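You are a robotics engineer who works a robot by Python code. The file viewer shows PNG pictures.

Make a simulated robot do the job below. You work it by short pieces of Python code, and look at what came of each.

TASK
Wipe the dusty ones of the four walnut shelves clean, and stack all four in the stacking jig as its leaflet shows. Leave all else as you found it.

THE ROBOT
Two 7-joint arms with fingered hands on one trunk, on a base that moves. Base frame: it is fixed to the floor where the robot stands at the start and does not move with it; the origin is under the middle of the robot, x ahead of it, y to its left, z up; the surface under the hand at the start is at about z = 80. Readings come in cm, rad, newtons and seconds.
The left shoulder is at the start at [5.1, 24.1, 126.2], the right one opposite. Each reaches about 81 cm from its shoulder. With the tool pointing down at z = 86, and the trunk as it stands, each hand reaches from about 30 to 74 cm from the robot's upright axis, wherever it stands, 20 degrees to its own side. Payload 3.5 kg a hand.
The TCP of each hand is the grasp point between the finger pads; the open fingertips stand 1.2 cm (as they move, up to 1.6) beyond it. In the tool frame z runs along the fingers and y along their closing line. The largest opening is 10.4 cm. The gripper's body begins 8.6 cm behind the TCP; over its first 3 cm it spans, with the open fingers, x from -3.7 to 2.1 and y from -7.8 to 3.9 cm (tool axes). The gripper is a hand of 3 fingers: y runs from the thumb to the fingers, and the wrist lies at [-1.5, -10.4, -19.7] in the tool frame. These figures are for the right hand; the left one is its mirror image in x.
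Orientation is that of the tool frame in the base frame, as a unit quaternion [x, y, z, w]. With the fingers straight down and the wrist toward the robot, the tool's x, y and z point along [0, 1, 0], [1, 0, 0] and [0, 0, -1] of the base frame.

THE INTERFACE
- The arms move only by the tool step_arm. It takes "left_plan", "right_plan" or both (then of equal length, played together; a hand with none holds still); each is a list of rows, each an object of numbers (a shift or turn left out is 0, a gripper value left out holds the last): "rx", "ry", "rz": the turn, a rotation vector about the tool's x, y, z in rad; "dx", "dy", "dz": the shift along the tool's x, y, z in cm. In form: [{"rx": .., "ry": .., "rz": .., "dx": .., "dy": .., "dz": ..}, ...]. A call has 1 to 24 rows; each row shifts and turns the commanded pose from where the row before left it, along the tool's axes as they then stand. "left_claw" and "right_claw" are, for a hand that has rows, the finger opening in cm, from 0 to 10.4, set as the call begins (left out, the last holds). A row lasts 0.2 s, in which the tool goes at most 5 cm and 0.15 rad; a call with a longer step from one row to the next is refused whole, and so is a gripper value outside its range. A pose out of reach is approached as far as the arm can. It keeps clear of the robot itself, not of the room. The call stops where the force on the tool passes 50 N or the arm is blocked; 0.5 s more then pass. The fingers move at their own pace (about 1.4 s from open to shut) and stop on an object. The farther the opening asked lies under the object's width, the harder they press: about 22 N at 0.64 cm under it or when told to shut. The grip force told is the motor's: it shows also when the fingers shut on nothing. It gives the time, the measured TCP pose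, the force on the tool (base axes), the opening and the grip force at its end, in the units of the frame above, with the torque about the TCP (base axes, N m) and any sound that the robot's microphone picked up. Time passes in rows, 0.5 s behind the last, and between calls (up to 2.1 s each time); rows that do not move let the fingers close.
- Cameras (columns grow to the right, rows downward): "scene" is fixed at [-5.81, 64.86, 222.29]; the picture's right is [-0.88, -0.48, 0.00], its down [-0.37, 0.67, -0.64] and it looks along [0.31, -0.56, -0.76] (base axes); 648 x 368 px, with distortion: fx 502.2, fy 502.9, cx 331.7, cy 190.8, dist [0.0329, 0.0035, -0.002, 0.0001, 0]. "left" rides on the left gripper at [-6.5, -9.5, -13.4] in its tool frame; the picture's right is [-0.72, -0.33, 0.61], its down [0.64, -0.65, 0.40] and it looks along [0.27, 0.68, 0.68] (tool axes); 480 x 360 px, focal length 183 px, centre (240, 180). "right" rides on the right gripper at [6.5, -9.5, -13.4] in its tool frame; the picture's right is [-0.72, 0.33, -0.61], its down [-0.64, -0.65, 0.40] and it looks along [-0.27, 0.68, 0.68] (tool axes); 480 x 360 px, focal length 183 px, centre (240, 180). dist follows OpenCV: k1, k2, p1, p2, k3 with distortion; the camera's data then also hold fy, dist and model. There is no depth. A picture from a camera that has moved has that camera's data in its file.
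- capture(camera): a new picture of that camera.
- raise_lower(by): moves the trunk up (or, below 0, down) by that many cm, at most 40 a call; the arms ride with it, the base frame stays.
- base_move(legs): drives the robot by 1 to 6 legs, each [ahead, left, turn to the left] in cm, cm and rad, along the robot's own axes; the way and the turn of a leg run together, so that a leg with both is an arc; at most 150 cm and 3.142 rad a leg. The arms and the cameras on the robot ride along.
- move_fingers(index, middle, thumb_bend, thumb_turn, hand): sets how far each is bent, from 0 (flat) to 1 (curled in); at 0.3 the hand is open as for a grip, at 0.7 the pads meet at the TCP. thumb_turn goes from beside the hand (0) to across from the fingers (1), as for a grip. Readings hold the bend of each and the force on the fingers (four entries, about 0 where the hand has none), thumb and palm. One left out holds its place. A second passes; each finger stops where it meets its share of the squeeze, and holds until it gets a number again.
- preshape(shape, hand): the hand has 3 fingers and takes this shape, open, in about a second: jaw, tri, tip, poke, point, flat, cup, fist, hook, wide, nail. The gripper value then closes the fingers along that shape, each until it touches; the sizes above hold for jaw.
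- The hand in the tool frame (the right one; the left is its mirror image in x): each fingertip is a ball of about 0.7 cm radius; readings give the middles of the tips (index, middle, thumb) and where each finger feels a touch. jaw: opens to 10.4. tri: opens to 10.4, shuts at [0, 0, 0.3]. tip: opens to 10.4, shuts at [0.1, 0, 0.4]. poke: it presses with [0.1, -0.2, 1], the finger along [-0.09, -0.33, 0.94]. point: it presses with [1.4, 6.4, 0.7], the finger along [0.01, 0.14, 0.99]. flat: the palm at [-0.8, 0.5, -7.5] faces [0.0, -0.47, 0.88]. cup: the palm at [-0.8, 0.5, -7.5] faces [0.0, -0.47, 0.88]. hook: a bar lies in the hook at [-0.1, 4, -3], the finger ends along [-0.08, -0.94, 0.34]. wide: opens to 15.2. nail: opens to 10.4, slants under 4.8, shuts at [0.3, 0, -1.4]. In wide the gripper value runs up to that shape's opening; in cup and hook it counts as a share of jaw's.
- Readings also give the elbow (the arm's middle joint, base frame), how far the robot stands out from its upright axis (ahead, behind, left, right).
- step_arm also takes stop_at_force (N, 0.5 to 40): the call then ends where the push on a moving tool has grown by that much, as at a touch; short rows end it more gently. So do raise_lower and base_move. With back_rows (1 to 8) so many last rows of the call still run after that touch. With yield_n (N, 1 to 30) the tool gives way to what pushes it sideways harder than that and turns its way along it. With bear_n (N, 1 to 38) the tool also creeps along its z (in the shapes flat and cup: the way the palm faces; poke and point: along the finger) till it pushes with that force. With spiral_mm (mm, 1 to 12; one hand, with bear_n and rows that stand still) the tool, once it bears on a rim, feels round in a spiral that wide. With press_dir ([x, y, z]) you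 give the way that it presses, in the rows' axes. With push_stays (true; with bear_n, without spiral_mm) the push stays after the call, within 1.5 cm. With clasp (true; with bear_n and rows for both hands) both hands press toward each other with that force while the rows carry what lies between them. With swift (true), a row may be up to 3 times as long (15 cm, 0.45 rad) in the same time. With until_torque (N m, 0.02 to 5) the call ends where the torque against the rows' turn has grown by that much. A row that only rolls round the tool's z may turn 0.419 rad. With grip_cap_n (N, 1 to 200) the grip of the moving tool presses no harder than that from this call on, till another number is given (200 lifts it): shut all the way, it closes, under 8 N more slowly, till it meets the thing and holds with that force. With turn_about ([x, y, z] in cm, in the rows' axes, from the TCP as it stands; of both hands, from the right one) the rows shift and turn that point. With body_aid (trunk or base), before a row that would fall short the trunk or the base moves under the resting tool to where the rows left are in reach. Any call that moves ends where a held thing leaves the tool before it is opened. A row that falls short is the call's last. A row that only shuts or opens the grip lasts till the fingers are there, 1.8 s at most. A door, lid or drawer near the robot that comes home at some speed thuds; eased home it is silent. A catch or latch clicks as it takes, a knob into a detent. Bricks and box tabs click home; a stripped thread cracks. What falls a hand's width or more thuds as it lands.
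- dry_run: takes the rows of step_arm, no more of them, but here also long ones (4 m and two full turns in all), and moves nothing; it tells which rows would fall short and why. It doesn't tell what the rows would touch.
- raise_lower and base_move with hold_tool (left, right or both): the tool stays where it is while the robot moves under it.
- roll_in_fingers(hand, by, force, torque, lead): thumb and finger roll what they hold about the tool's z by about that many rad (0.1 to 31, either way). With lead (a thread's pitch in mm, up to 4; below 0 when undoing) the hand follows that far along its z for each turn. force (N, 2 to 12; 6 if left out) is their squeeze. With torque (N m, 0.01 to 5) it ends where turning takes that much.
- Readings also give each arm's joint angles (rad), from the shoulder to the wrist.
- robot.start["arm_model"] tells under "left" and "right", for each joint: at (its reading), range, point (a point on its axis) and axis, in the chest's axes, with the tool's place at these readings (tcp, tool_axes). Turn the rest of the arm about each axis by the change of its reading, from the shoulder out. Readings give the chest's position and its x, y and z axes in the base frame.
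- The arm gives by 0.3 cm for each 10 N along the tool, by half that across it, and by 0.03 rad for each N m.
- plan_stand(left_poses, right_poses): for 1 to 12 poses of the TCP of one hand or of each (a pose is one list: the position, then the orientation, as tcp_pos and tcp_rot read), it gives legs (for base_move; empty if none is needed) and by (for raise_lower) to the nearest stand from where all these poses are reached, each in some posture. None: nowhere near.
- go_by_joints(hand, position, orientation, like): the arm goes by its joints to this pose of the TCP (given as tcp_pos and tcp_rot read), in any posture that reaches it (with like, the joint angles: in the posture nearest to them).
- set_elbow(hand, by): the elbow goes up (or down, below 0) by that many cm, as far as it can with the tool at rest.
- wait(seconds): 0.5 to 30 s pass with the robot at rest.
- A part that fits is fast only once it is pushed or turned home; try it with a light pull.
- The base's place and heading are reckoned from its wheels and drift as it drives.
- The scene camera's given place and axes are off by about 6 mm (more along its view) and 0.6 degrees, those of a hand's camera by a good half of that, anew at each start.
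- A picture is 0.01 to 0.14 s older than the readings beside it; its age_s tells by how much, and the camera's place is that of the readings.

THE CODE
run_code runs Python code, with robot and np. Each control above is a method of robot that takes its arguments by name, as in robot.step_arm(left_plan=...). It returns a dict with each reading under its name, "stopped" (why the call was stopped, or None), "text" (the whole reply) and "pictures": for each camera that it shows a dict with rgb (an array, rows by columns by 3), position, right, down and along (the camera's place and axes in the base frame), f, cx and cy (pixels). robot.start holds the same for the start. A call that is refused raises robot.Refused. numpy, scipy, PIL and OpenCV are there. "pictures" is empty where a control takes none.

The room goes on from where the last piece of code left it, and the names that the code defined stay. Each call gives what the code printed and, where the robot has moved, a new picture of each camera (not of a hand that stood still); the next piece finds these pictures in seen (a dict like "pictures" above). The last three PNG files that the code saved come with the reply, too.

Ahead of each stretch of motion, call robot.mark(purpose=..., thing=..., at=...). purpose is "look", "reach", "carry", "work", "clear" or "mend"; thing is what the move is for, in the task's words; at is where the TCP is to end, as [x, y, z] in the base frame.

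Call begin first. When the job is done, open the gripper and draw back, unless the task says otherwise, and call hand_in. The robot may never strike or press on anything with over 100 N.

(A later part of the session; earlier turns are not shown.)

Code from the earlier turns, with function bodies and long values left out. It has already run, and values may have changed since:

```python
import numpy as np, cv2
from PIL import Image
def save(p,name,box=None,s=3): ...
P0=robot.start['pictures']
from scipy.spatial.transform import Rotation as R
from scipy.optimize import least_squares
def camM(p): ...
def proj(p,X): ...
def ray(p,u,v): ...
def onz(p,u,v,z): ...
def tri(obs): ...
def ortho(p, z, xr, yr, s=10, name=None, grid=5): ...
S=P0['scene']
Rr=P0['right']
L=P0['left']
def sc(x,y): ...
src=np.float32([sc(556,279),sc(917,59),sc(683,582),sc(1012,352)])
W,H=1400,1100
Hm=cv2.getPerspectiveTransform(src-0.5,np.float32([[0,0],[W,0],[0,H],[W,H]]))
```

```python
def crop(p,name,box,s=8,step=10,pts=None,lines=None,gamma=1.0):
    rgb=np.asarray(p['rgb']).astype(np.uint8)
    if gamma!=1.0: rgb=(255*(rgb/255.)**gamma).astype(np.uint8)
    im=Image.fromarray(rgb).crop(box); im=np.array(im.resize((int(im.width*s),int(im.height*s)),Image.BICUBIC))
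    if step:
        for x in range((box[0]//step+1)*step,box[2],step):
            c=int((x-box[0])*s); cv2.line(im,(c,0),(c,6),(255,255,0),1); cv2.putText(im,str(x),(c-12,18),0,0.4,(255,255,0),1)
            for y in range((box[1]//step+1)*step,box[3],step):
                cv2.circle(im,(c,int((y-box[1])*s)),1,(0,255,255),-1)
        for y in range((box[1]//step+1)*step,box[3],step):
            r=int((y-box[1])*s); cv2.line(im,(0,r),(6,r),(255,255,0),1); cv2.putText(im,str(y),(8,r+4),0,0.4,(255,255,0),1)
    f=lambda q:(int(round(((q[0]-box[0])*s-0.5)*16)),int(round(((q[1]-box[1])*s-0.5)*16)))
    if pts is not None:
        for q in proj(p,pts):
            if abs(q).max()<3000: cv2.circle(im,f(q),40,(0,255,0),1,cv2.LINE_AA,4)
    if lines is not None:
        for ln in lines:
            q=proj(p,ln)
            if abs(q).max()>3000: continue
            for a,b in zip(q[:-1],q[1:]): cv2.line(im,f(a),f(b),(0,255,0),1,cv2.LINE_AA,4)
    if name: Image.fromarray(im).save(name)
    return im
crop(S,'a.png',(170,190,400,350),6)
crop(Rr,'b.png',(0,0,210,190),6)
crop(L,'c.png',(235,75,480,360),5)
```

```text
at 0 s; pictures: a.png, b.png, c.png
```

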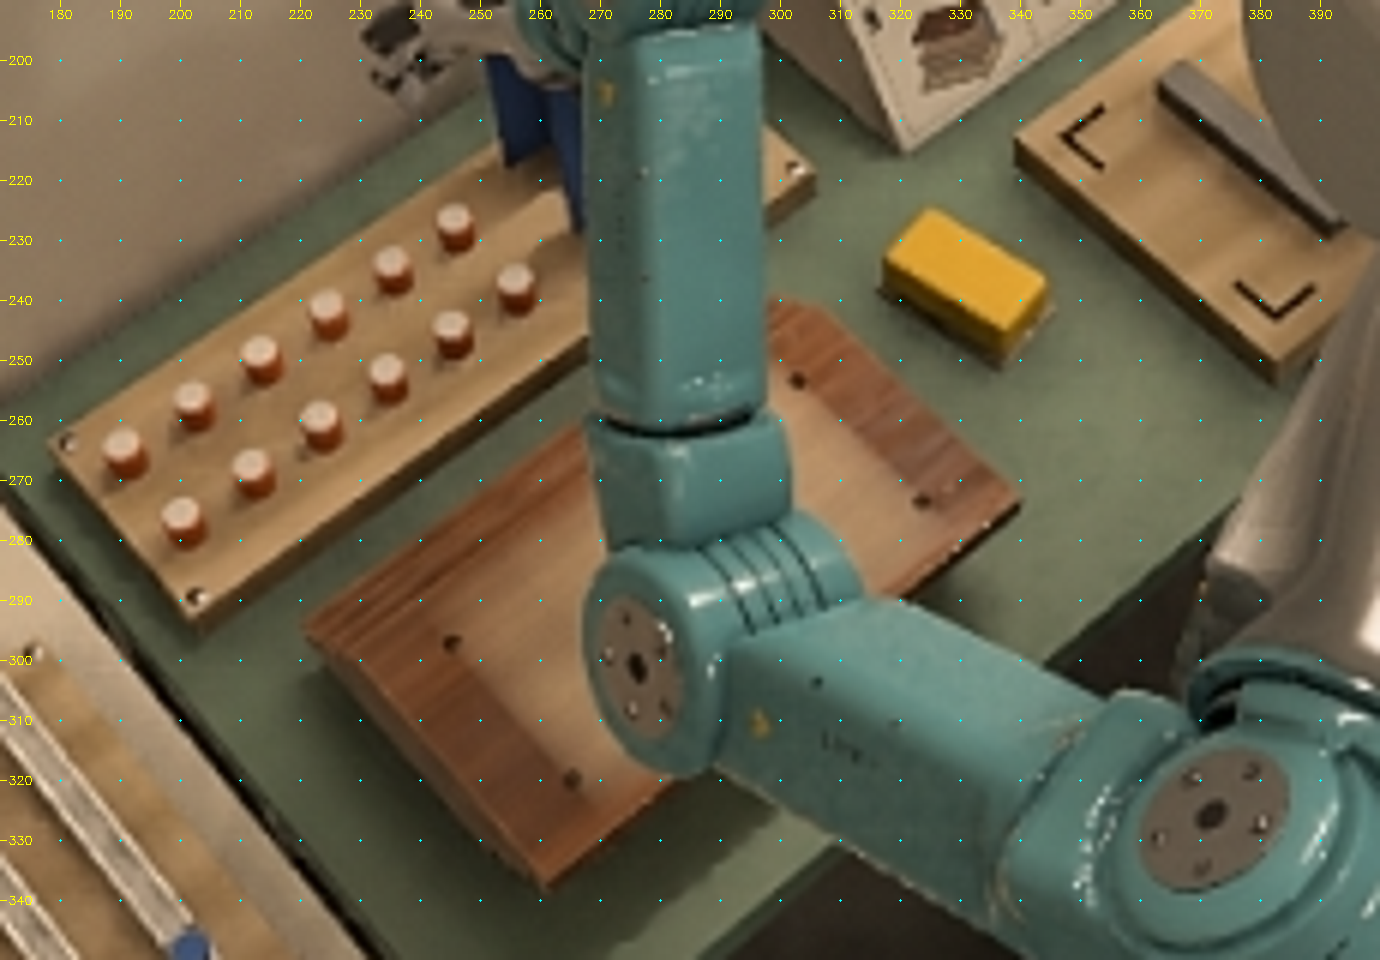

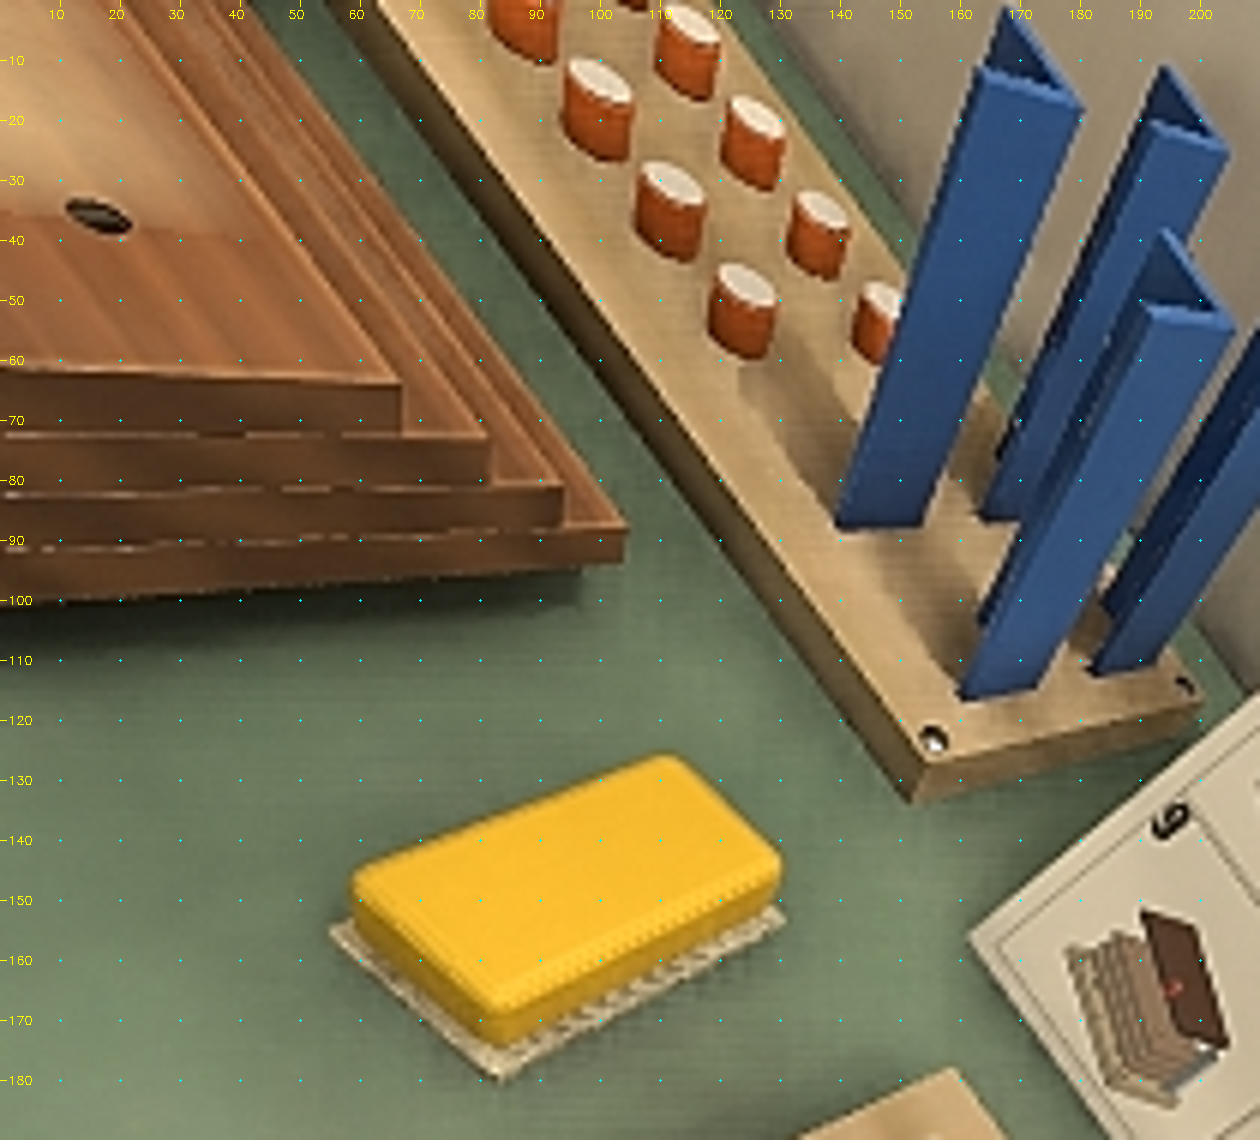

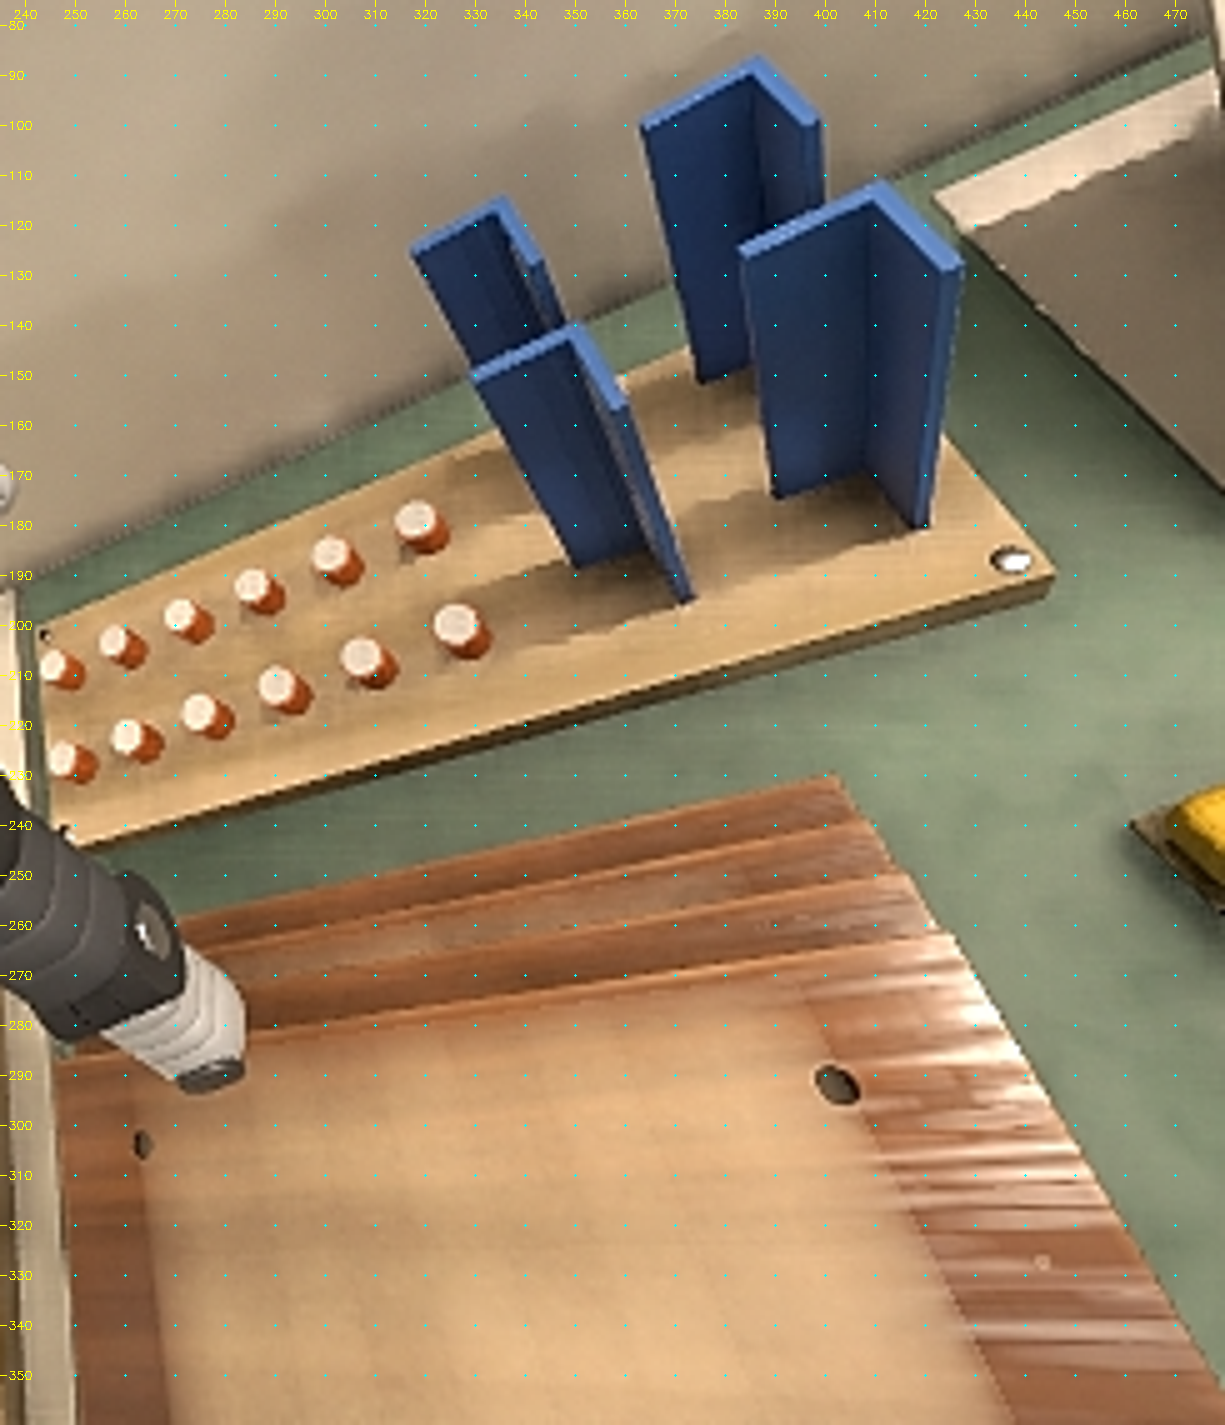

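```python
def Rz(a): return np.array([[np.cos(a),-np.sin(a),0],[np.sin(a),np.cos(a),0],[0,0,1]])
PAR={};PRI={}
def par(n,v,s): PAR[n]=float(v);PRI[n]=(float(v),float(s))
for c,sp,sr in [('scene',0.6,0.011),('left',0.3,0.005),('right',0.3,0.005)]:
    for i in range(3): par(f'{c}_t{i}',0,sp*(2 if (c=='scene' and i==2) else 1)); par(f'{c}_r{i}',0,sr)
PICS={}   # name -> (camera, picture, stand)
def addpic(n,cam,p,stand=0):
    PICS[n]=(cam,p,stand)
    for i in range(3): par(f'{n}_pt{i}',0,0.04 if cam!='scene' else 1e-4); par(f'{n}_pr{i}',0,0.0015 if cam!='scene' else 1e-5)
def standT(P,s):
    # reading frame of a stand -> world (frame of stand 0)
    if s==0: return np.eye(3),np.zeros(3)
    Rm=Rz(P[f'st{s}_a']); c=np.array([P[f'st{s}_cx'],P[f'st{s}_cy'],0]); return Rm,c-Rm@c+np.array([P[f'st{s}_x'],P[f'st{s}_y'],0])
def corr(cam,p,P=None,n=None,stand=0):
    P=P or PAR; M=camM(p); q=dict(p)
    t=np.array([P[f'{cam}_t{i}'] for i in range(3)]); r=np.array([P[f'{cam}_r{i}'] for i in range(3)])
    if n: t=t+np.array([P[f'{n}_pt{i}'] for i in range(3)]); r=r+np.array([P[f'{n}_pr{i}'] for i in range(3)])
    pos=np.array(p['position'])+t@M; M=R.from_rotvec(r).as_matrix()@M
    if cam!='scene' and stand:
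        Rm,tt=standT(P,stand); pos=Rm@pos+tt; M=M@Rm.T
    q['position']=pos; q['right'],q['down'],q['along']=M; return q
def C(n,P=None):
    cam,p,s=PICS[n]; return corr(cam,p,P,n,s)
addpic('S0','scene',S);addpic('R0','right',Rr);addpic('L0','left',L)
def fr(P,n,u,v,z): return Rz(P[n+'_a'])@np.array([u,v,0])+np.array([P[n+'_x'],P[n+'_y'],z])
th0=np.radians(-18)
for n,x,y in [('pb',63,-3),('jig',28,-42),('pile',42,5)]:
    par(n+'_x',x,20);par(n+'_y',y,20);par(n+'_a',th0,0.2)
for n,v,s in [('pb_z',83.5,5),('sp_h',2,1),('sp_du',5.5,2),('sp_dv',4.5,2),('sp_u',0,3),('sp_v',15,10),('scr_u',6,3),('scr_v',19,5),
  ('g_u',1,5),('g_v',-10,5),('g_du',6,3),('g_dv',7,3),('g_h',13,5),('g_w',3.2,1),
  ('jig_z',84,5),('sl_u',8.2,2),('sl_v',14.8,2),('jg_u',10,2),('jg_v',16.5,2),
  ('sh_u',7.5,2),('sh_v',14,2),('sh_t',1.2,1),('ho_u',4.5,2),('ho_v',10.5,2),('pile_z',88,5),('stag',1.6,1)]: par(n,v,s)
def pt(P,k):
    t=k[0]
    if t=='sp': return fr(P,'pb',P['sp_u']+(k[1]-0.5)*P['sp_du'],P['sp_v']-k[2]*P['sp_dv'],P['pb_z']+P['sp_h']) # row(0 front), col(0 left)
    if t=='scr': return fr(P,'pb',k[1]*P['scr_u'],k[2]*P['scr_v'],P['pb_z']+0.1)
    if t=='g': # row, col, du, dv (in leg widths), top?
        return fr(P,'pb',P['g_u']+k[1]*P['g_du']-k[3]*P['g_w'],P['g_v']-k[2]*P['g_dv']+k[4]*P['g_w'],P['pb_z']+k[5]*P['g_h'])
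    if t=='slot': return fr(P,'jig',k[1]*P['sl_u'],k[2]*P['sl_v'],P['jig_z'])
    if t=='jc': return fr(P,'jig',k[1]*P['jg_u'],k[2]*P['jg_v'],P['jig_z'])
    if t=='sc': return fr(P,'pile',k[2]*P['sh_u']+k[1]*P['stag'],k[3]*P['sh_v'],P['pile_z']-(k[1]+k[4])*P['sh_t'])
    if t=='ho': return fr(P,'pile',k[2]*P['ho_u']+k[1]*P['stag'],k[3]*P['ho_v'],P['pile_z']-k[1]*P['sh_t'])
    if t=='f': return np.array([P[f'{k[1]}_{i}'] for i in range(3)])
    return EXTRA[t](P,k)
EXTRA={}
OBS=[]
def ob(n,box,s,items,sig=0.4):
    for k,(x,y) in items: OBS.append((n,k,np.array([box[0]+x/s,box[1]+y/s]),sig))
def free(n,X):
    for i in range(3): par(f'{n}_{i}',X[i],30)
ob('S0',(170,190),6,[(('sp',1,i),q) for i,q in enumerate([(124,446),(192,398),(260,352),(327,306),(392,262),(454,218)])]+[(('sp',0,i),q) for i,q in enumerate([(182,514),(252,466),(320,417),(387,370),(452,325),(516,279)])]+
 [(('scr',1,1),(67,443)),(('scr',-1,1),(196,598)),(('scr',-1,-1),(796,169)),(('ho',0,1,1),(451,643)),(('ho',0,-1,1),(572,779)),(('ho',0,1,-1),(798,381)),(('ho',0,-1,-1),(922,501)),
  (('sc',0,-1,1,0),(545,888)),(('sc',0,-1,-1,0),(1021,502)),(('slot',1,1),(1060,137)),(('slot',-1,1),(1277,321)),(('jc',1,1),(1014,141)),(('jc',-1,1),(1275,364))])
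ob('R0',(0,0),6,[(('sp',0,5),(746,285)),(('sp',0,4),(672,183)),(('sp',0,3),(598,81)),(('sp',1,4),(820,210)),(('sp',1,3),(755,116)),(('sp',1,2),(689,24)),(('scr',-1,-1),(934,739)),(('scr',1,-1),(1185,686)),
 (('ho',0,1,-1),(98,216)),(('sc',0,1,-1,0),(401,383)),(('sc',1,1,-1,0),(489,435)),(('sc',2,1,-1,0),(563,487)),(('sc',3,1,-1,0),(627,526)),(('sc',3,1,-1,1),(623,563)),
 (('g',0,0,0,0,1),(1085,105)),(('g',1,0,0,0,1),(1228,150)),(('g',0,1,0,0,1),(1233,322)),(('g',0,0,0,0,0),(922,527)),(('g',0,1,0,0,0),(1035,688)),(('jc',1,1),(953,1067))])
ob('R0',(0,0),3,[(('slot',1,1),(470,569)),(('slot',-1,1),(47,792)),(('slot',1,-1),(775,987)),(('jc',1,-1),(801,978))],0.6)
ob('L0',(235,75),5,[(('sp',1,i),q) for i,q in enumerate([(55,666),(117,641),(182,614),(253,585),(331,554),(415,520)])]+[(('sp',0,i),q) for i,q in enumerate([(66,757),(130,736),(200,711),(278,686),(361,657),(455,623)])]+
 [(('scr',-1,-1),(1011,560)),(('scr',1,1),(45,636)),(('ho',0,1,1),(142,1144)),(('ho',0,1,-1),(837,1085)),(('sc',3,1,-1,0),(835,774)),(('sc',2,1,-1,0),(870,818)),(('sc',1,1,-1,0),(908,873)),(('sc',0,1,-1,0),(953,933)),
 (('g',0,0,0,0,1),(577,322)),(('g',1,0,0,0,1),(503,196)),(('g',0,1,0,0,1),(881,181)),(('g',1,1,0,0,1),(759,56)),(('g',0,1,0,1,1),(738,247)),(('g',0,1,1,0,1),(965,262)),(('g',1,1,0,1,1),(639,119)),(('g',0,0,0,1,1),(470,372))])
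CONS=[]
def solve(show=True,thr=1.0):
    names=list(PAR); x0=np.array([PAR[n] for n in names]); mu=np.array([PRI[n][0] for n in names]); sg=np.array([PRI[n][1] for n in names])
    grp={}
    for o in OBS: grp.setdefault(o[0],[]).append(o)
    def res(x):
        P=dict(zip(names,x)); out=[(x-mu)/sg]; cache={}
        for n,os in grp.items():
            c=C(n,P)
            for o in os:
                if o[1] not in cache: cache[o[1]]=pt(P,o[1])
            out.append(((proj(c,[cache[o[1]] for o in os])-np.array([o[2] for o in os]))/np.array([o[3] for o in os])[:,None]).ravel())
        for f in CONS: out.append(np.atleast_1d(f(P)))
        return np.concatenate(out)
    r=least_squares(res,x0,x_scale=np.minimum(sg,1),loss='soft_l1',f_scale=2.5,max_nfev=30)
    PAR.update(zip(names,r.x)); 
    global SD
    SD=dict(zip(names,np.sqrt(np.diag(np.linalg.inv(r.jac.T@r.jac)))))
    if show:
        e=[(o[0],o[1],proj(C(o[0]),pt(PAR,o[1]))[0]-o[2]) for o in OBS]
        print('rms',np.sqrt(np.mean([x[2]@x[2] for x in e])/2))
        for x in e:
            if np.abs(x[2]).max()>thr: print('  ',x[0],x[1],x[2].round(1))
def showpar(f=lambda n:'_pt' not in n and '_pr' not in n):
    print('; '.join(f'{n}={PAR[n]:.3f}±{SD[n]:.3f}' for n in PAR if f(n)))
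solve();showpar()
```

```text
rms 0.24574246544602485
scene_t0=-0.047±0.518; scene_r0=0.009±0.003; scene_t1=-0.038±0.502; scene_r1=0.003±0.003; scene_t2=0.369±1.028; scene_r2=0.003±0.004; left_t0=0.074±0.242; left_r0=0.004±0.004; left_t1=-0.164±0.234; left_r1=0.003±0.003; left_t2=0.246±0.243; left_r2=0.003±0.004; right_t0=-0.067±0.230; right_r0=0.000±0.003; right_t1=0.040±0.257; right_r1=-0.001±0.003; right_t2=-0.345±0.247; right_r2=-0.005±0.003; pb_x=65.696±0.371; pb_y=-3.459±0.282; pb_a=-0.322±0.004; jig_x=27.838±0.270; jig_y=-42.138±0.339; jig_a=-0.325±0.005; pile_x=42.320±0.267; pile_y=7.049±0.290; pile_a=-0.324±0.004; pb_z=82.333±0.403; sp_h=2.230±0.096; sp_du=5.584±0.062; sp_dv=4.284±0.036; sp_u=-0.048±0.074; sp_v=18.397±0.155; scr_u=6.235±0.073; scr_v=20.276±0.161; g_u=-0.853±0.086; g_v=-11.481±0.121; g_du=6.201±0.079; g_dv=7.505±0.070; g_h=16.138±0.145; g_w=3.300±0.040; jig_z=82.608±0.431; sl_u=8.747±0.097; sl_v=15.742±0.186; jg_u=10.503±0.111; jg_v=17.574±0.191; sh_u=8.029±0.085; sh_v=15.076±0.121; sh_t=1.591±0.028; ho_u=4.865±0.064; ho_v=11.064±0.092; pile_z=89.045±0.348; stag=1.808±0.022
at 0 s; pictures: none, as the robot has not moved
```

```python
TH=-0.324
B=Rz(TH)   # bench axes (u,v,z) -> base
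def b2w(u,v,z): return B@np.array([u,v,z],float)
def w2b(X): return np.array(X,float)@B
for k in [('sp',0,0),('sp',1,0),('sp',0,5),('sp',1,5),('g',0,0,0,0,1),('g',1,1,0,0,1),('slot',1,1),('slot',-1,-1),('sc',0,1,1,0),('sc',0,-1,-1,0)]: print(k,w2b(pt(PAR,k)).round(1))
cS,cR,cL=C('S0'),C('R0'),C('L0')
print('table back',w2b(onz(cL,235+1205/5,75+35/5,80.2)),w2b(onz(cL,235+40/5,75+580/5,80.2)))
print('table front',w2b(onz(cS,170+1050/6,190+655/6,80.2)),w2b(onz(cS,170+720/6,190+915/6,80.2)))
print('leaflet',[w2b(tri([(cS,*a),(cR,*b)])[0]).round(1) for a,b in [(sc(556,279),(848/3,166/3)),(sc(683,582),(485/3,468/3))]])
print('sponge',[ (w2b(t[0]).round(1),t[1]) for t in [tri([(cS,170+a[0]/6,190+a[1]/6),(cR,b[0]/6,b[1]/6)]) for a,b in [((883,258),(668,750)),((932,206),(787,860)),((1050,281),(497,1010)),((1004,333),(348,880)),((998,368),(328,932)),((1055,312),(498,1080))]]])
R0=np.array([[0,1,0],[1,0,0],[0,0,-1.]]).T
def ori(yaw=0,ty=0,tx=0):
    # fingers down, wrist toward robot, in bench axes; then yaw about vertical, tilt about tool y and tool x
    return Rz(TH+yaw)@R0@R.from_rotvec([0,ty,0]).as_matrix()@R.from_rotvec([tx,0,0]).as_matrix()
def pose(u,v,z,yaw=0,ty=0,tx=0): return list(b2w(u,v,z))+list(R.from_matrix(ori(yaw,ty,tx)).as_quat())
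Lp=[pose(66,36,84,0.3),pose(66,15,84),pose(44.7,-42,88,-0.9),pose(35,-42,88,-0.9),pose(35,-42,100,-0.9),pose(35,-20,88,-0.6),pose(38,36,88),pose(40,-15,85),pose(40,-15,97)]
Rp=[pose(38,4,88),pose(43,4,83),pose(40,-47,85),pose(40,-47,97),pose(68,-1,98),pose(31,-47,101)]
print(robot.plan_stand(left_poses=Lp,right_poses=Rp))
print(robot.plan_stand(left_poses=Lp))
```

```text
('sp', 0, 0) [60.5 36.  84.6]
('sp', 1, 0) [66.1 36.  84.6]
('sp', 0, 5) [60.5 14.6 84.6]
('sp', 1, 5) [66.1 14.6 84.6]
('g', 0, 0, 0, 0, 1) [62.5  6.2 98.5]
('g', 1, 1, 0, 0, 1) [68.8 -1.3 98.5]
('slot', 1, 1) [ 48.6 -15.3  82.6]
('slot', -1, -1) [ 31.  -46.8  82.6]
('sc', 0, 1, 1, 0) [45.9 35.2 89. ]
('sc', 0, -1, -1, 0) [29.8  5.1 89. ]
table back [ 75.57894745 -18.2942207   80.2       ] [75.24563384 39.4544875  80.2       ]
table front [25.78926888  6.80454491 80.2       ] [26.53445368 28.26913507 80.2       ]
leaflet [array([ 70. ,  -9.2, 106.5]), array([55. , -9. , 80.4])]
sponge [(array([48.6, -1.8, 83.5]), [[0.0, 0.0], [0.0, -0.0]]), (array([49.3, -6.1, 83.7]), [[-0.1, -0.1], [-0.3, 0.1]]), (array([41.3, -7.7, 83.4]), [[-0.1, -0.1], [-0.2, 0.2]]), (array([40.5, -3.5, 83.3]), [[-0.0, -0.0], [-0.0, 0.0]]), (array([40.3, -3. , 80.4]), [[0.3, 0.2], [0.8, -0.6]]), (array([41.2, -8.1, 80. ]), [[-0.1, -0.1], [-0.3, 0.2]])]
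{'stopped': None, 'text': 'legs: None\nby: None', 'legs': None, 'by': None, 'pictures': {}}
{'stopped': None, 'text': 'legs: [[0.0, 0.0, -1.047]]\nby: -20.0', 'legs': [[0.0, 0.0, -1.047]], 'by': -20.0, 'pictures': {}}
at 0 s; pictures: scene
```

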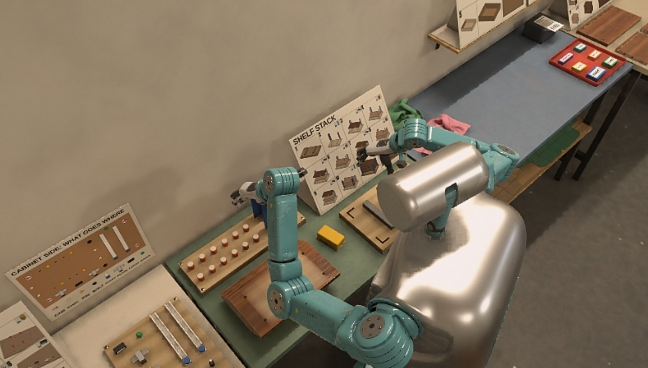

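```python
AM=robot.start['arm_model']
def _rot(a,t):
    K=np.array([[0,-a[2],a[1]],[a[2],0,-a[0]],[-a[1],a[0],0]]); return np.eye(3)+np.sin(t)*K+(1-np.cos(t))*K@K
KM={}
for h in ('left','right'):
    m=AM[h]; ax=np.array(m['axis']); ax/=np.linalg.norm(ax,axis=1)[:,None]
    U,_,V=np.linalg.svd(np.array(m['tool_axes']).T)
    KM[h]=dict(q0=np.array(m['at']),p=np.array(m['point']),a=ax,tcp=np.array(m['tcp']),R=U@V,rng=np.array(m['range']))
def fk(h,q,full=False):
    m=KM[h];Rm=np.eye(3);t=np.zeros(3);ps=[];axs=[]
    for i in range(7):
        ps.append(Rm@m['p'][i]+t);axs.append(Rm@m['a'][i])
        Ri=_rot(m['a'][i],q[i]-m['q0'][i]); t=t+Rm@(m['p'][i]-Ri@m['p'][i]); Rm=Rm@Ri
    X=Rm@m['tcp']+t
    return (X,Rm@m['R'],np.array(ps),np.array(axs)) if full else (X,Rm@m['R'])
def ik(h,X,Rt,q,it=60,cen=0.15):
    m=KM[h];q=np.array(q,float);lo,hi=m['rng'].T;mid=(lo+hi)/2;half=(hi-lo)/2
    for k in range(it):
        x,Rm,ps,axs=fk(h,q,True)
        e=np.r_[(X-x)/20,R.from_matrix(Rt@Rm.T).as_rotvec()]
        J=np.vstack([np.cross(axs,x-ps).T/20,axs.T])
        s=(q-mid)/half
        Jp=J.T@np.linalg.inv(J@J.T+1e-3*np.eye(6))
        g=-cen*s**5*(k<it-12)
        dq=Jp@e+(np.eye(7)-Jp@J)@g
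        dq*=min(1,0.4/ (np.abs(dq).max()+1e-9)); q=np.clip(q+dq,lo,hi)
    x,Rm=fk(h,q)
    return q,np.linalg.norm(X-x)+20*np.linalg.norm(R.from_matrix(Rt@Rm.T).as_rotvec())
for h in ('left','right'):
    x,Rm,ps,axs=fk(h,np.zeros(7),True); print(h,x.round(1),Rm.round(2).tolist(),ps.round(1).tolist(),axs.round(2).tolist())
import time;t=time.time();print(ik('left',np.array([50,20,-35.]),R0,KM['left']['q0']),time.time()-t)
import os;print(os.cpu_count())
for ps in ([pose(66,36,84,0.3)],[pose(44.7,-42,88,-0.9)],[pose(35,-42,88,-0.9)],[pose(35,-42,100,-0.9)],[pose(40,-15,85)],[pose(40,-15,85,-0.6)]):
    print(robot.plan_stand(left_poses=ps)['text'].replace('\n',' '))
```

```text
left [ -1.5  22.5 -80. ] [[-0.0, 0.8, -0.6], [1.0, -0.0, -0.0], [-0.0, -0.6, -0.8]] [[2.0, 17.4, 0.0], [2.0, 24.0, 0.0], [2.0, 24.0, -9.1], [4.9, 24.0, -30.2], [2.0, 24.0, -39.1], [2.0, 24.1, -58.0], [2.0, 24.1, -63.5]] [[0.0, -1.0, 0.0], [1.0, 0.0, -0.0], [0.0, 0.0, 1.0], [0.0, -1.0, -0.0], [0.0, 0.0, 1.0], [0.0, -1.0, 0.0], [0.0, 0.0, 1.0]]
right [ -1.5 -22.5 -80. ] [[-0.0, 0.8, -0.6], [1.0, 0.0, -0.0], [-0.0, -0.6, -0.8]] [[2.0, -17.4, 0.0], [2.0, -24.0, 0.0], [2.0, -24.1, -9.0], [4.9, -24.0, -30.2], [2.0, -24.1, -39.1], [2.0, -24.1, -58.0], [2.0, -24.1, -63.5]] [[0.0, -1.0, 0.0], [-1.0, 0.0, -0.0], [0.0, -0.0, -1.0], [0.0, -1.0, -0.0], [0.0, -0.0, -1.0], [0.0, -1.0, -0.0], [0.0, 0.0, -1.0]]
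(array([ 0.51715788,  0.50362463, -0.61162888,  1.79887889,  0.32890654,
       -1.39616396,  0.65387106]), np.float64(1.859139780921654e-14)) 0.06225323677062988
2
legs: [[0.0, 0.0, -0.262]] by: -20.0
legs: [[0.0, -30.0, 0.0]] by: -10.0
legs: [[-7.5, -30.0, 0.0]] by: 0.0
legs: [[-7.5, -22.5, 0.0]] by: 0.0
legs: [[0.0, -7.5, 0.0]] by: -10.0
legs: [[0.0, -7.5, 0.0]] by: 0.0
at 0 s; pictures: scene
```

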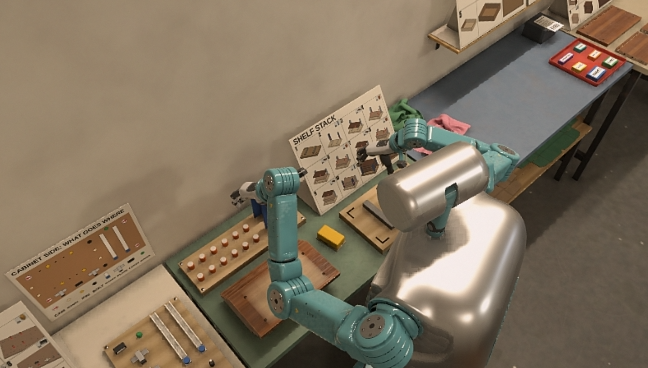

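```python
ST=dict(robot.start)
def upd(r):
    for k,v in r.items():
        if k not in('pictures','text'): ST[k]=v
    return r
def cur(h): return np.array(ST[h+'_tcp_pos'],float),R.from_quat(ST[h+'_tcp_rot']).as_matrix()
def rows_from(X0,Ra,poses):
    out=[]
    for X,Rb in poses:
        d=Ra.T@(X-X0); r=R.from_matrix(Ra.T@Rb).as_rotvec()
        out.append(dict(dx=float(d[0]),dy=float(d[1]),dz=float(d[2]),rx=float(r[0]),ry=float(r[1]),rz=float(r[2]))); X0,Ra=X,Rb
    return out
def dry(h,poses):
    try: return robot.dry_run(**{h+'_plan':rows_from(*cur(h),poses)})['text']
    except robot.Refused as e: return 'REF '+str(e)
for x,y,z,yaw in [(45,-15,88,-0.6),(45,-25,88,-0.8),(40,-28,88,-0.9),(40,-28,100,-0.9),(50,-28,88,-0.8),(38,-15,88,0),(36,-20,88,0)]:
    print((x,y,z,yaw),dry('left',[(np.array([x,y,z],float),Rz(yaw)@R0)]))
    print('    ',robot.plan_stand(left_poses=[[x,y,z]+list(R.from_matrix(Rz(yaw)@R0).as_quat())])['text'].replace('\n',' '))
```

```text
(45, -15, 88, -0.6) every row is in reach
left fingertips at the last pose, as now bent (base frame): [[49.4, -18.8, 87.6], [50.4, -17.4, 87.5], [40.0, -11.7, 87.7]]
     legs: [] by: -10.0
(45, -25, 88, -0.8) left hand would fall short: row 1 (row 1: joint 2 at its end (1 is at the shoulder); short by 0.6 cm and 0.017 rad; the last pose is in reach with the trunk moved by -5.0 cm; with body_aid the robot looks for a place from which the rows are in reach)
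left fingertips at the last pose, as now bent (base frame): [[48.5, -29.6, 87.6], [49.8, -28.5, 87.5], [40.8, -20.8, 87.7]]
     legs: [[7.5, -7.5, 0.0]] by: 0.0
(40, -28, 88, -0.9) left hand would fall short: row 1 (row 1: joint 2 at its end (1 is at the shoulder); short by 2.2 cm and 0.052 rad; no clear posture reaches the last pose from here; it does with the base 0.0 cm ahead and -10.0 to the left; it does with the tool turned by [-0.209, -0.157, 0.0] rad about the base axes; with body_aid the robot looks for a place from which the rows are in reach)
left fingertips at the last pose, as now bent (base frame): [[43.1, -32.9, 87.7], [44.4, -31.9, 87.5], [36.2, -23.4, 87.7]]
     legs: [[7.5, -7.5, 0.0]] by: 0.0
(40, -28, 100, -0.9) left hand would fall short: row 1 (row 1: joint 2 at its end (1 is at the shoulder); short by 0.9 cm and 0.017 rad; no clear posture reaches the last pose from here; it does with the base -7.1 cm ahead and -7.1 to the left; it does with the tool turned by [-0.035, -0.262, 0.0] rad about the base axes; with body_aid the robot looks for a place from which the rows are in reach)
left fingertips at the last pose, as now bent (base frame): [[43.1, -32.9, 99.7], [44.5, -31.9, 99.5], [36.3, -23.4, 99.7]]
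     legs: [[0.0, -7.5, 0.0]] by: 0.0
(50, -28, 88, -0.8) left hand would fall short: row 1 (row 1: joint 2 at its end (1 is at the shoulder); short by 7.5 cm and 0.157 rad; no clear posture reaches the last pose from here; it does with the base 7.1 cm ahead and -7.1 to the left; with body_aid the robot looks for a place from which the rows are in reach)
left fingertips at the last pose, as now bent (base frame): [[53.5, -32.6, 87.6], [54.8, -31.4, 87.5], [45.8, -23.8, 87.7]]
     legs: [[7.5, -7.5, 0.0]] by: -10.0
(38, -15, 88, 0) every row is in reach
left fingertips at the last pose, as now bent (base frame): [[43.7, -15.6, 87.6], [43.8, -13.9, 87.5], [32.0, -15.0, 87.7]]
     legs: [] by: -10.0
(36, -20, 88, 0) every row is in reach
left fingertips at the last pose, as now bent (base frame): [[41.7, -20.6, 87.6], [41.8, -18.9, 87.5], [30.0, -20.0, 87.7]]
     legs: [[0.0, -7.5, 0.0]] by: 0.0
at 0 s; pictures: scene
```

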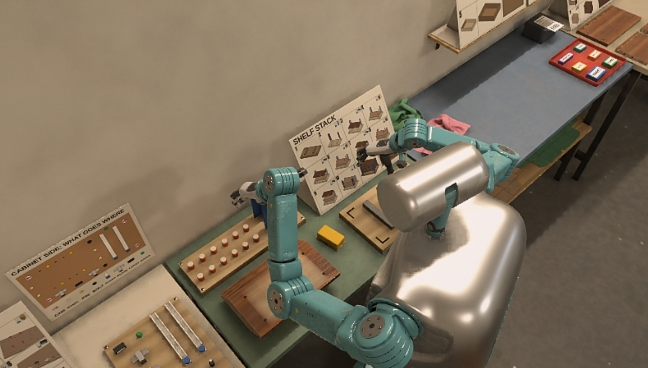

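```python
def orthob(p,z,ur,vr,s=15,name=None,grid=5,lines=None,pts=None,gamma=1.0):
    q=dict(p); q['position']=w2b(p['position'])
    for k in('right','down','along'): q[k]=w2b(p[k])
    im=ortho(q,z,ur,vr,s,None,grid).copy()
    if gamma!=1.0: im=(255*(im/255.)**gamma).astype(np.uint8)
    f=lambda b:(int(round((vr[1]-b[1])*s*16)),int(round((ur[1]-b[0])*s*16)))
    for ln in lines or []:
        b=[w2b(x) for x in ln]
        for a,c in zip(b[:-1],b[1:]): cv2.line(im,f(a),f(c),(0,255,0),1,cv2.LINE_AA,4)
    for x in (pts if pts is not None else []): cv2.drawMarker(im,tuple(int(round(t/16)) for t in f(w2b(x))),(0,255,0),cv2.MARKER_CROSS,9,1)
    if name: Image.fromarray(im).save(name)
    return im
a=orthob(cS,89.05,(26,52),(0,40),20);b=orthob(cL,89.05,(26,52),(0,40),20)
Image.fromarray(np.hstack([a,b])).save('a.png')
a=orthob(cR,83.5,(36,54),(-14,4),35,grid=2);b=orthob(cR,80.3,(36,54),(-14,4),35,grid=2)
Image.fromarray(np.hstack([a,b])).save('b.png')
print(dry('left',[(b2w(44.9,-4.8,92),ori(0.2)),(b2w(44.9,-4.8,82),ori(0.2)),(b2w(44.9,-4.8,94),ori(0.2)),(b2w(41,8,91),ori(0)),(b2w(41,32,91),ori(0)),(b2w(34.5,32,91),ori(0)),(b2w(34.5,8,91),ori(0))]))
```

```text
every row is in reach
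left fingertips at the last pose, as now bent (base frame): [[40.5, -5.8, 90.6], [41.1, -4.2, 90.5], [29.6, -1.5, 90.7]]
at 0 s; pictures: scene, a.png, b.png
```

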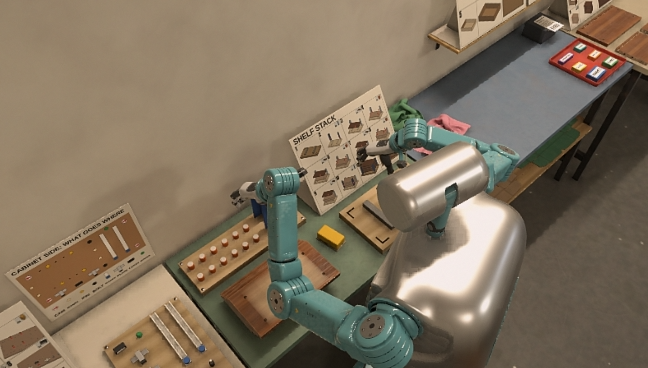

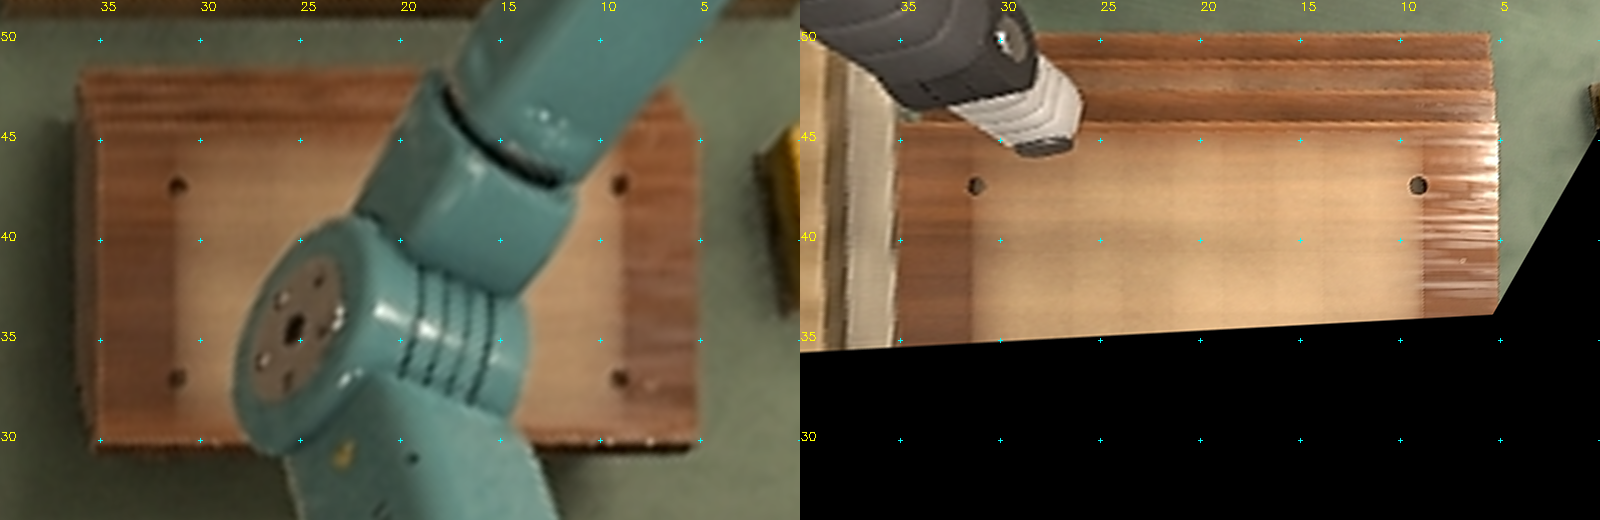

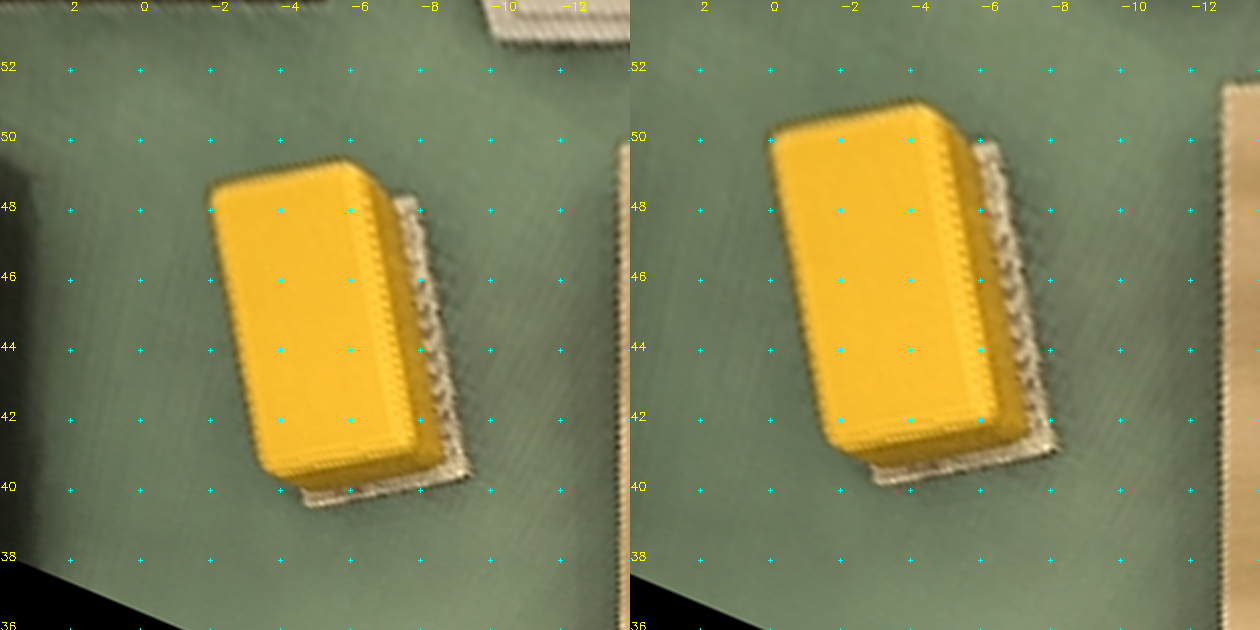

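```python
from scipy.spatial.transform import Slerp
STAND=0
def toW(X,Rm=None):
    Q,t=standT(PAR,STAND); return (Q@X+t) if Rm is None else (Q@X+t,Q@Rm)
def toR(X,Rm=None):
    Q,t=standT(PAR,STAND); return Q.T@(X-t) if Rm is None else (Q.T@(X-t),Q.T@Rm)
def curW(h): return toW(*cur(h))
def BP(u,v,z,yaw=0,ty=0,tx=0): return (b2w(u,v,z),ori(yaw,ty,tx))
def dense(start,wps,blend=4.0):
    P=[start]+list(wps)
    d=[max(np.linalg.norm(b[0]-a[0]),30*R.from_matrix(a[1].T@b[1]).magnitude(),1e-3) for a,b in zip(P[:-1],P[1:])]
    s=np.r_[0,np.cumsum(d)]; sl=Slerp(s,R.from_matrix([p[1] for p in P]))
    Xs=np.array([p[0] for p in P]); lin=lambda t:np.array([np.interp(t,s,Xs[:,i]) for i in range(3)])
    def f(t):
        X=lin(t)
        for i in range(1,len(P)-1):
            b=min(blend,d[i-1]/2,d[i]/2)
            if b>1e-6 and abs(t-s[i])<b:
                a=(t-s[i]+b)/(2*b); X=(1-a)**2*lin(s[i]-b)+2*a*(1-a)*Xs[i]+a*a*lin(s[i]+b)
        return X,sl(min(max(t,0),s[-1])).as_matrix()
    return f,s[-1]
def prof(n):
    w=np.ones(n)
    if n>=4: w[0]=0.55; w[-1]=0.4; w[-2]=0.8
    return np.cumsum(w)/w.sum()
def nrows(Ln,step):
    n=1
    while Ln*np.diff(np.r_[0,prof(n)]).max()>step: n+=1
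    return n
LOG=[];SHOT={}
def brief(r,hs=('left','right')):
    if r.get('stopped'): print('STOPPED:',r['stopped'])
    for h in hs:
        X,Rm=curW(h); yaw=np.arctan2(*(B.T@Rm)[:2,1][::-1])
        print(h,'uvz',w2b(X).round(2),'yaw',round(yaw,3),'F',w2b(toW(np.zeros(3),np.eye(3))[1]@np.array(ST[h+'_ft_force'])).round(1),'T',ST[h+'_wrist_torque'],'open',ST[h+'_opening'],'gf',ST[h+'_finger_force'],'elbow',w2b(toW(np.array(ST[h+'_elbow']))).round(0),'q',np.round(ST[h+'_joint angles'],2))
    known=('left_','right_','clock','trunk travel','robot x','stands out','chest ')
    for ln in r['text'].split('\n'):
        if not ln.startswith(known): print('  >',ln)
def plan(left=None,right=None,step=4.2,blend=4.0,n=None,hold=0):
    fs={}
    for h,w in (('left',left),('right',right)):
        if w is not None: fs[h]=dense(cur(h),[toR(*p) for p in w],blend)
    n=n or max(nrows(Ln,step) for f,Ln in fs.values())
    return {h+'_plan':rows_from(*cur(h),[f(t*Ln) for t in prof(n)])+[{'dx':0.0}]*hold for h,(f,Ln) in fs.items()}
def go(left=None,right=None,step=4.2,blend=4.0,n=None,hold=0,name=None,quiet=False,test=False,**kw):
    pl=plan(left,right,step,blend,n,hold); N=len(next(iter(pl.values())))
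    if test:
        print(N,'rows');
        k=int(np.ceil(N/24))
        if k>1: pl=plan(left,right,step,blend,24)
        print(robot.dry_run(**pl)['text']); return
    k=int(np.ceil(N/24)); cuts=np.linspace(0,N,k+1).round().astype(int)
    for a,b in zip(cuts[:-1],cuts[1:]):
        r=upd(robot.step_arm(**{h:p[a:b] for h,p in pl.items()},**kw)); LOG.append(r)
        if r['stopped']: break
    if name: SHOT[name]=(r['pictures'],dict(ST),STAND)
    if not quiet: brief(r,[h[:-5] for h in pl])
    return r
def mark(purpose,thing,p): robot.mark(purpose=purpose,thing=thing,at=[float(round(x,1)) for x in toR(np.array(p[0] if isinstance(p,tuple) else p,float))])
SPG=(44.85,-4.9,0.204)
p=BP(SPG[0],SPG[1],90,SPG[2])
mark('reach','sponge',BP(SPG[0],SPG[1],82.2))
r=go(left=[BP(45,0,99,0.22),p],name='a1')
print(r['pictures'].keys())
```

```text
left uvz [44.66 -4.99 89.88] yaw 0.204 F [-0.7 -0.8  0. ] T [-0.01, -0.01, 0.02] open 10.38 gf 0.0 elbow [ 23.  20. 111.] q [ 1.08 -0.33 -1.57  1.25  0.36 -1.5   1.48]
  > left joints allow a turn about the tool's z of: [1.92, -0.175]
dict_keys([])
at 2 s; pictures: scene, left
```

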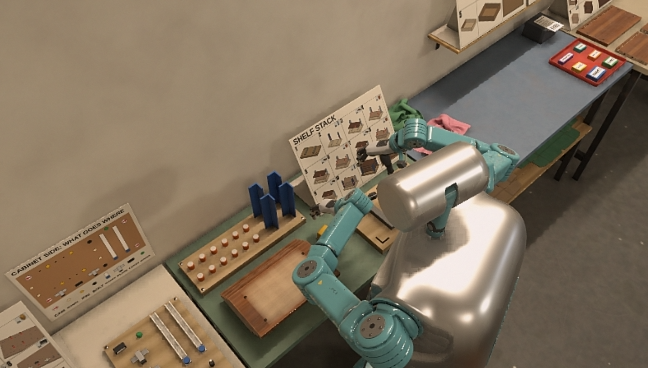

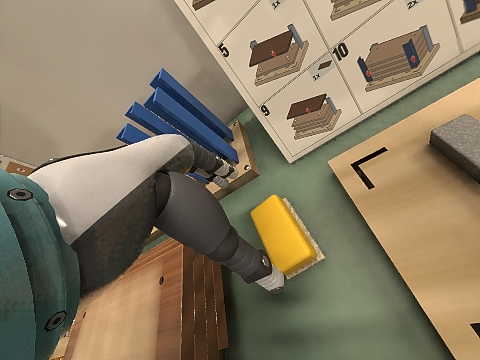

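```python
def snap(name,cam):
    r=robot.capture(camera=cam); upd(r); p=r['pictures'][cam]; SHOT[name]=(cam,p,dict(ST),STAND); return p
def CC(name):
    if name in PICS: return C(name)
    cam,p,st,s=SHOT[name]; return corr(cam,p,None,None,s)
def use(name):
    cam,p,st,s=SHOT[name]; addpic(name,cam,p,s)
snap('L1','left');snap('R1','right');snap('S1','scene')
print(w2b(cur('left')[0]))
def tipsW(h,st=None):
    st=st or ST; X=np.array(st[h+'_tcp_pos']);Rm=R.from_quat(st[h+'_tcp_rot']).as_matrix(); return [toW(X+Rm@np.array(t)) for t in st[h+'_fingertips']]
def modelpts():
    ks=[('sp',a,b) for a in(0,1) for b in range(6)]+[('scr',a,b) for a in(-1,1) for b in(-1,1)]+[('slot',a,b) for a in(-1,1) for b in(-1,1)]+[('jc',a,b) for a in(-1,1) for b in(-1,1)]
    ks+=[('g',a,b,0,0,t) for a in(0,1) for b in(0,1) for t in (0,1)]+[('ho',0,a,b) for a in(-1,1) for b in(-1,1)]+[('sc',i,1,-1,0) for i in range(4)]
    return [pt(PAR,k) for k in ks]
def rect(u,v,z,a,hu,hv): return [b2w(*(np.array([u,v,z])+Rz(a)@np.array([i*hu,j*hv,0]))) for i,j in[(1,1),(1,-1),(-1,-1),(-1,1),(1,1)]]
crop(CC('L1'),'a.png',(110,60,400,320),5,pts=modelpts()+tipsW('left'),lines=[rect(SPG[0],SPG[1],83.5,SPG[2],4.15,2.25)])
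crop(CC('L1'),'b.png',(210,0,480,170),5,step=0)
crop(CC('R1'),'c.png',(0,0,480,360),3,step=20,pts=tipsW('left')+tipsW('right'))
```

```text
[44.66270011 -4.99081343 89.88      ]
at 2 s; pictures: a.png, b.png, c.png
```

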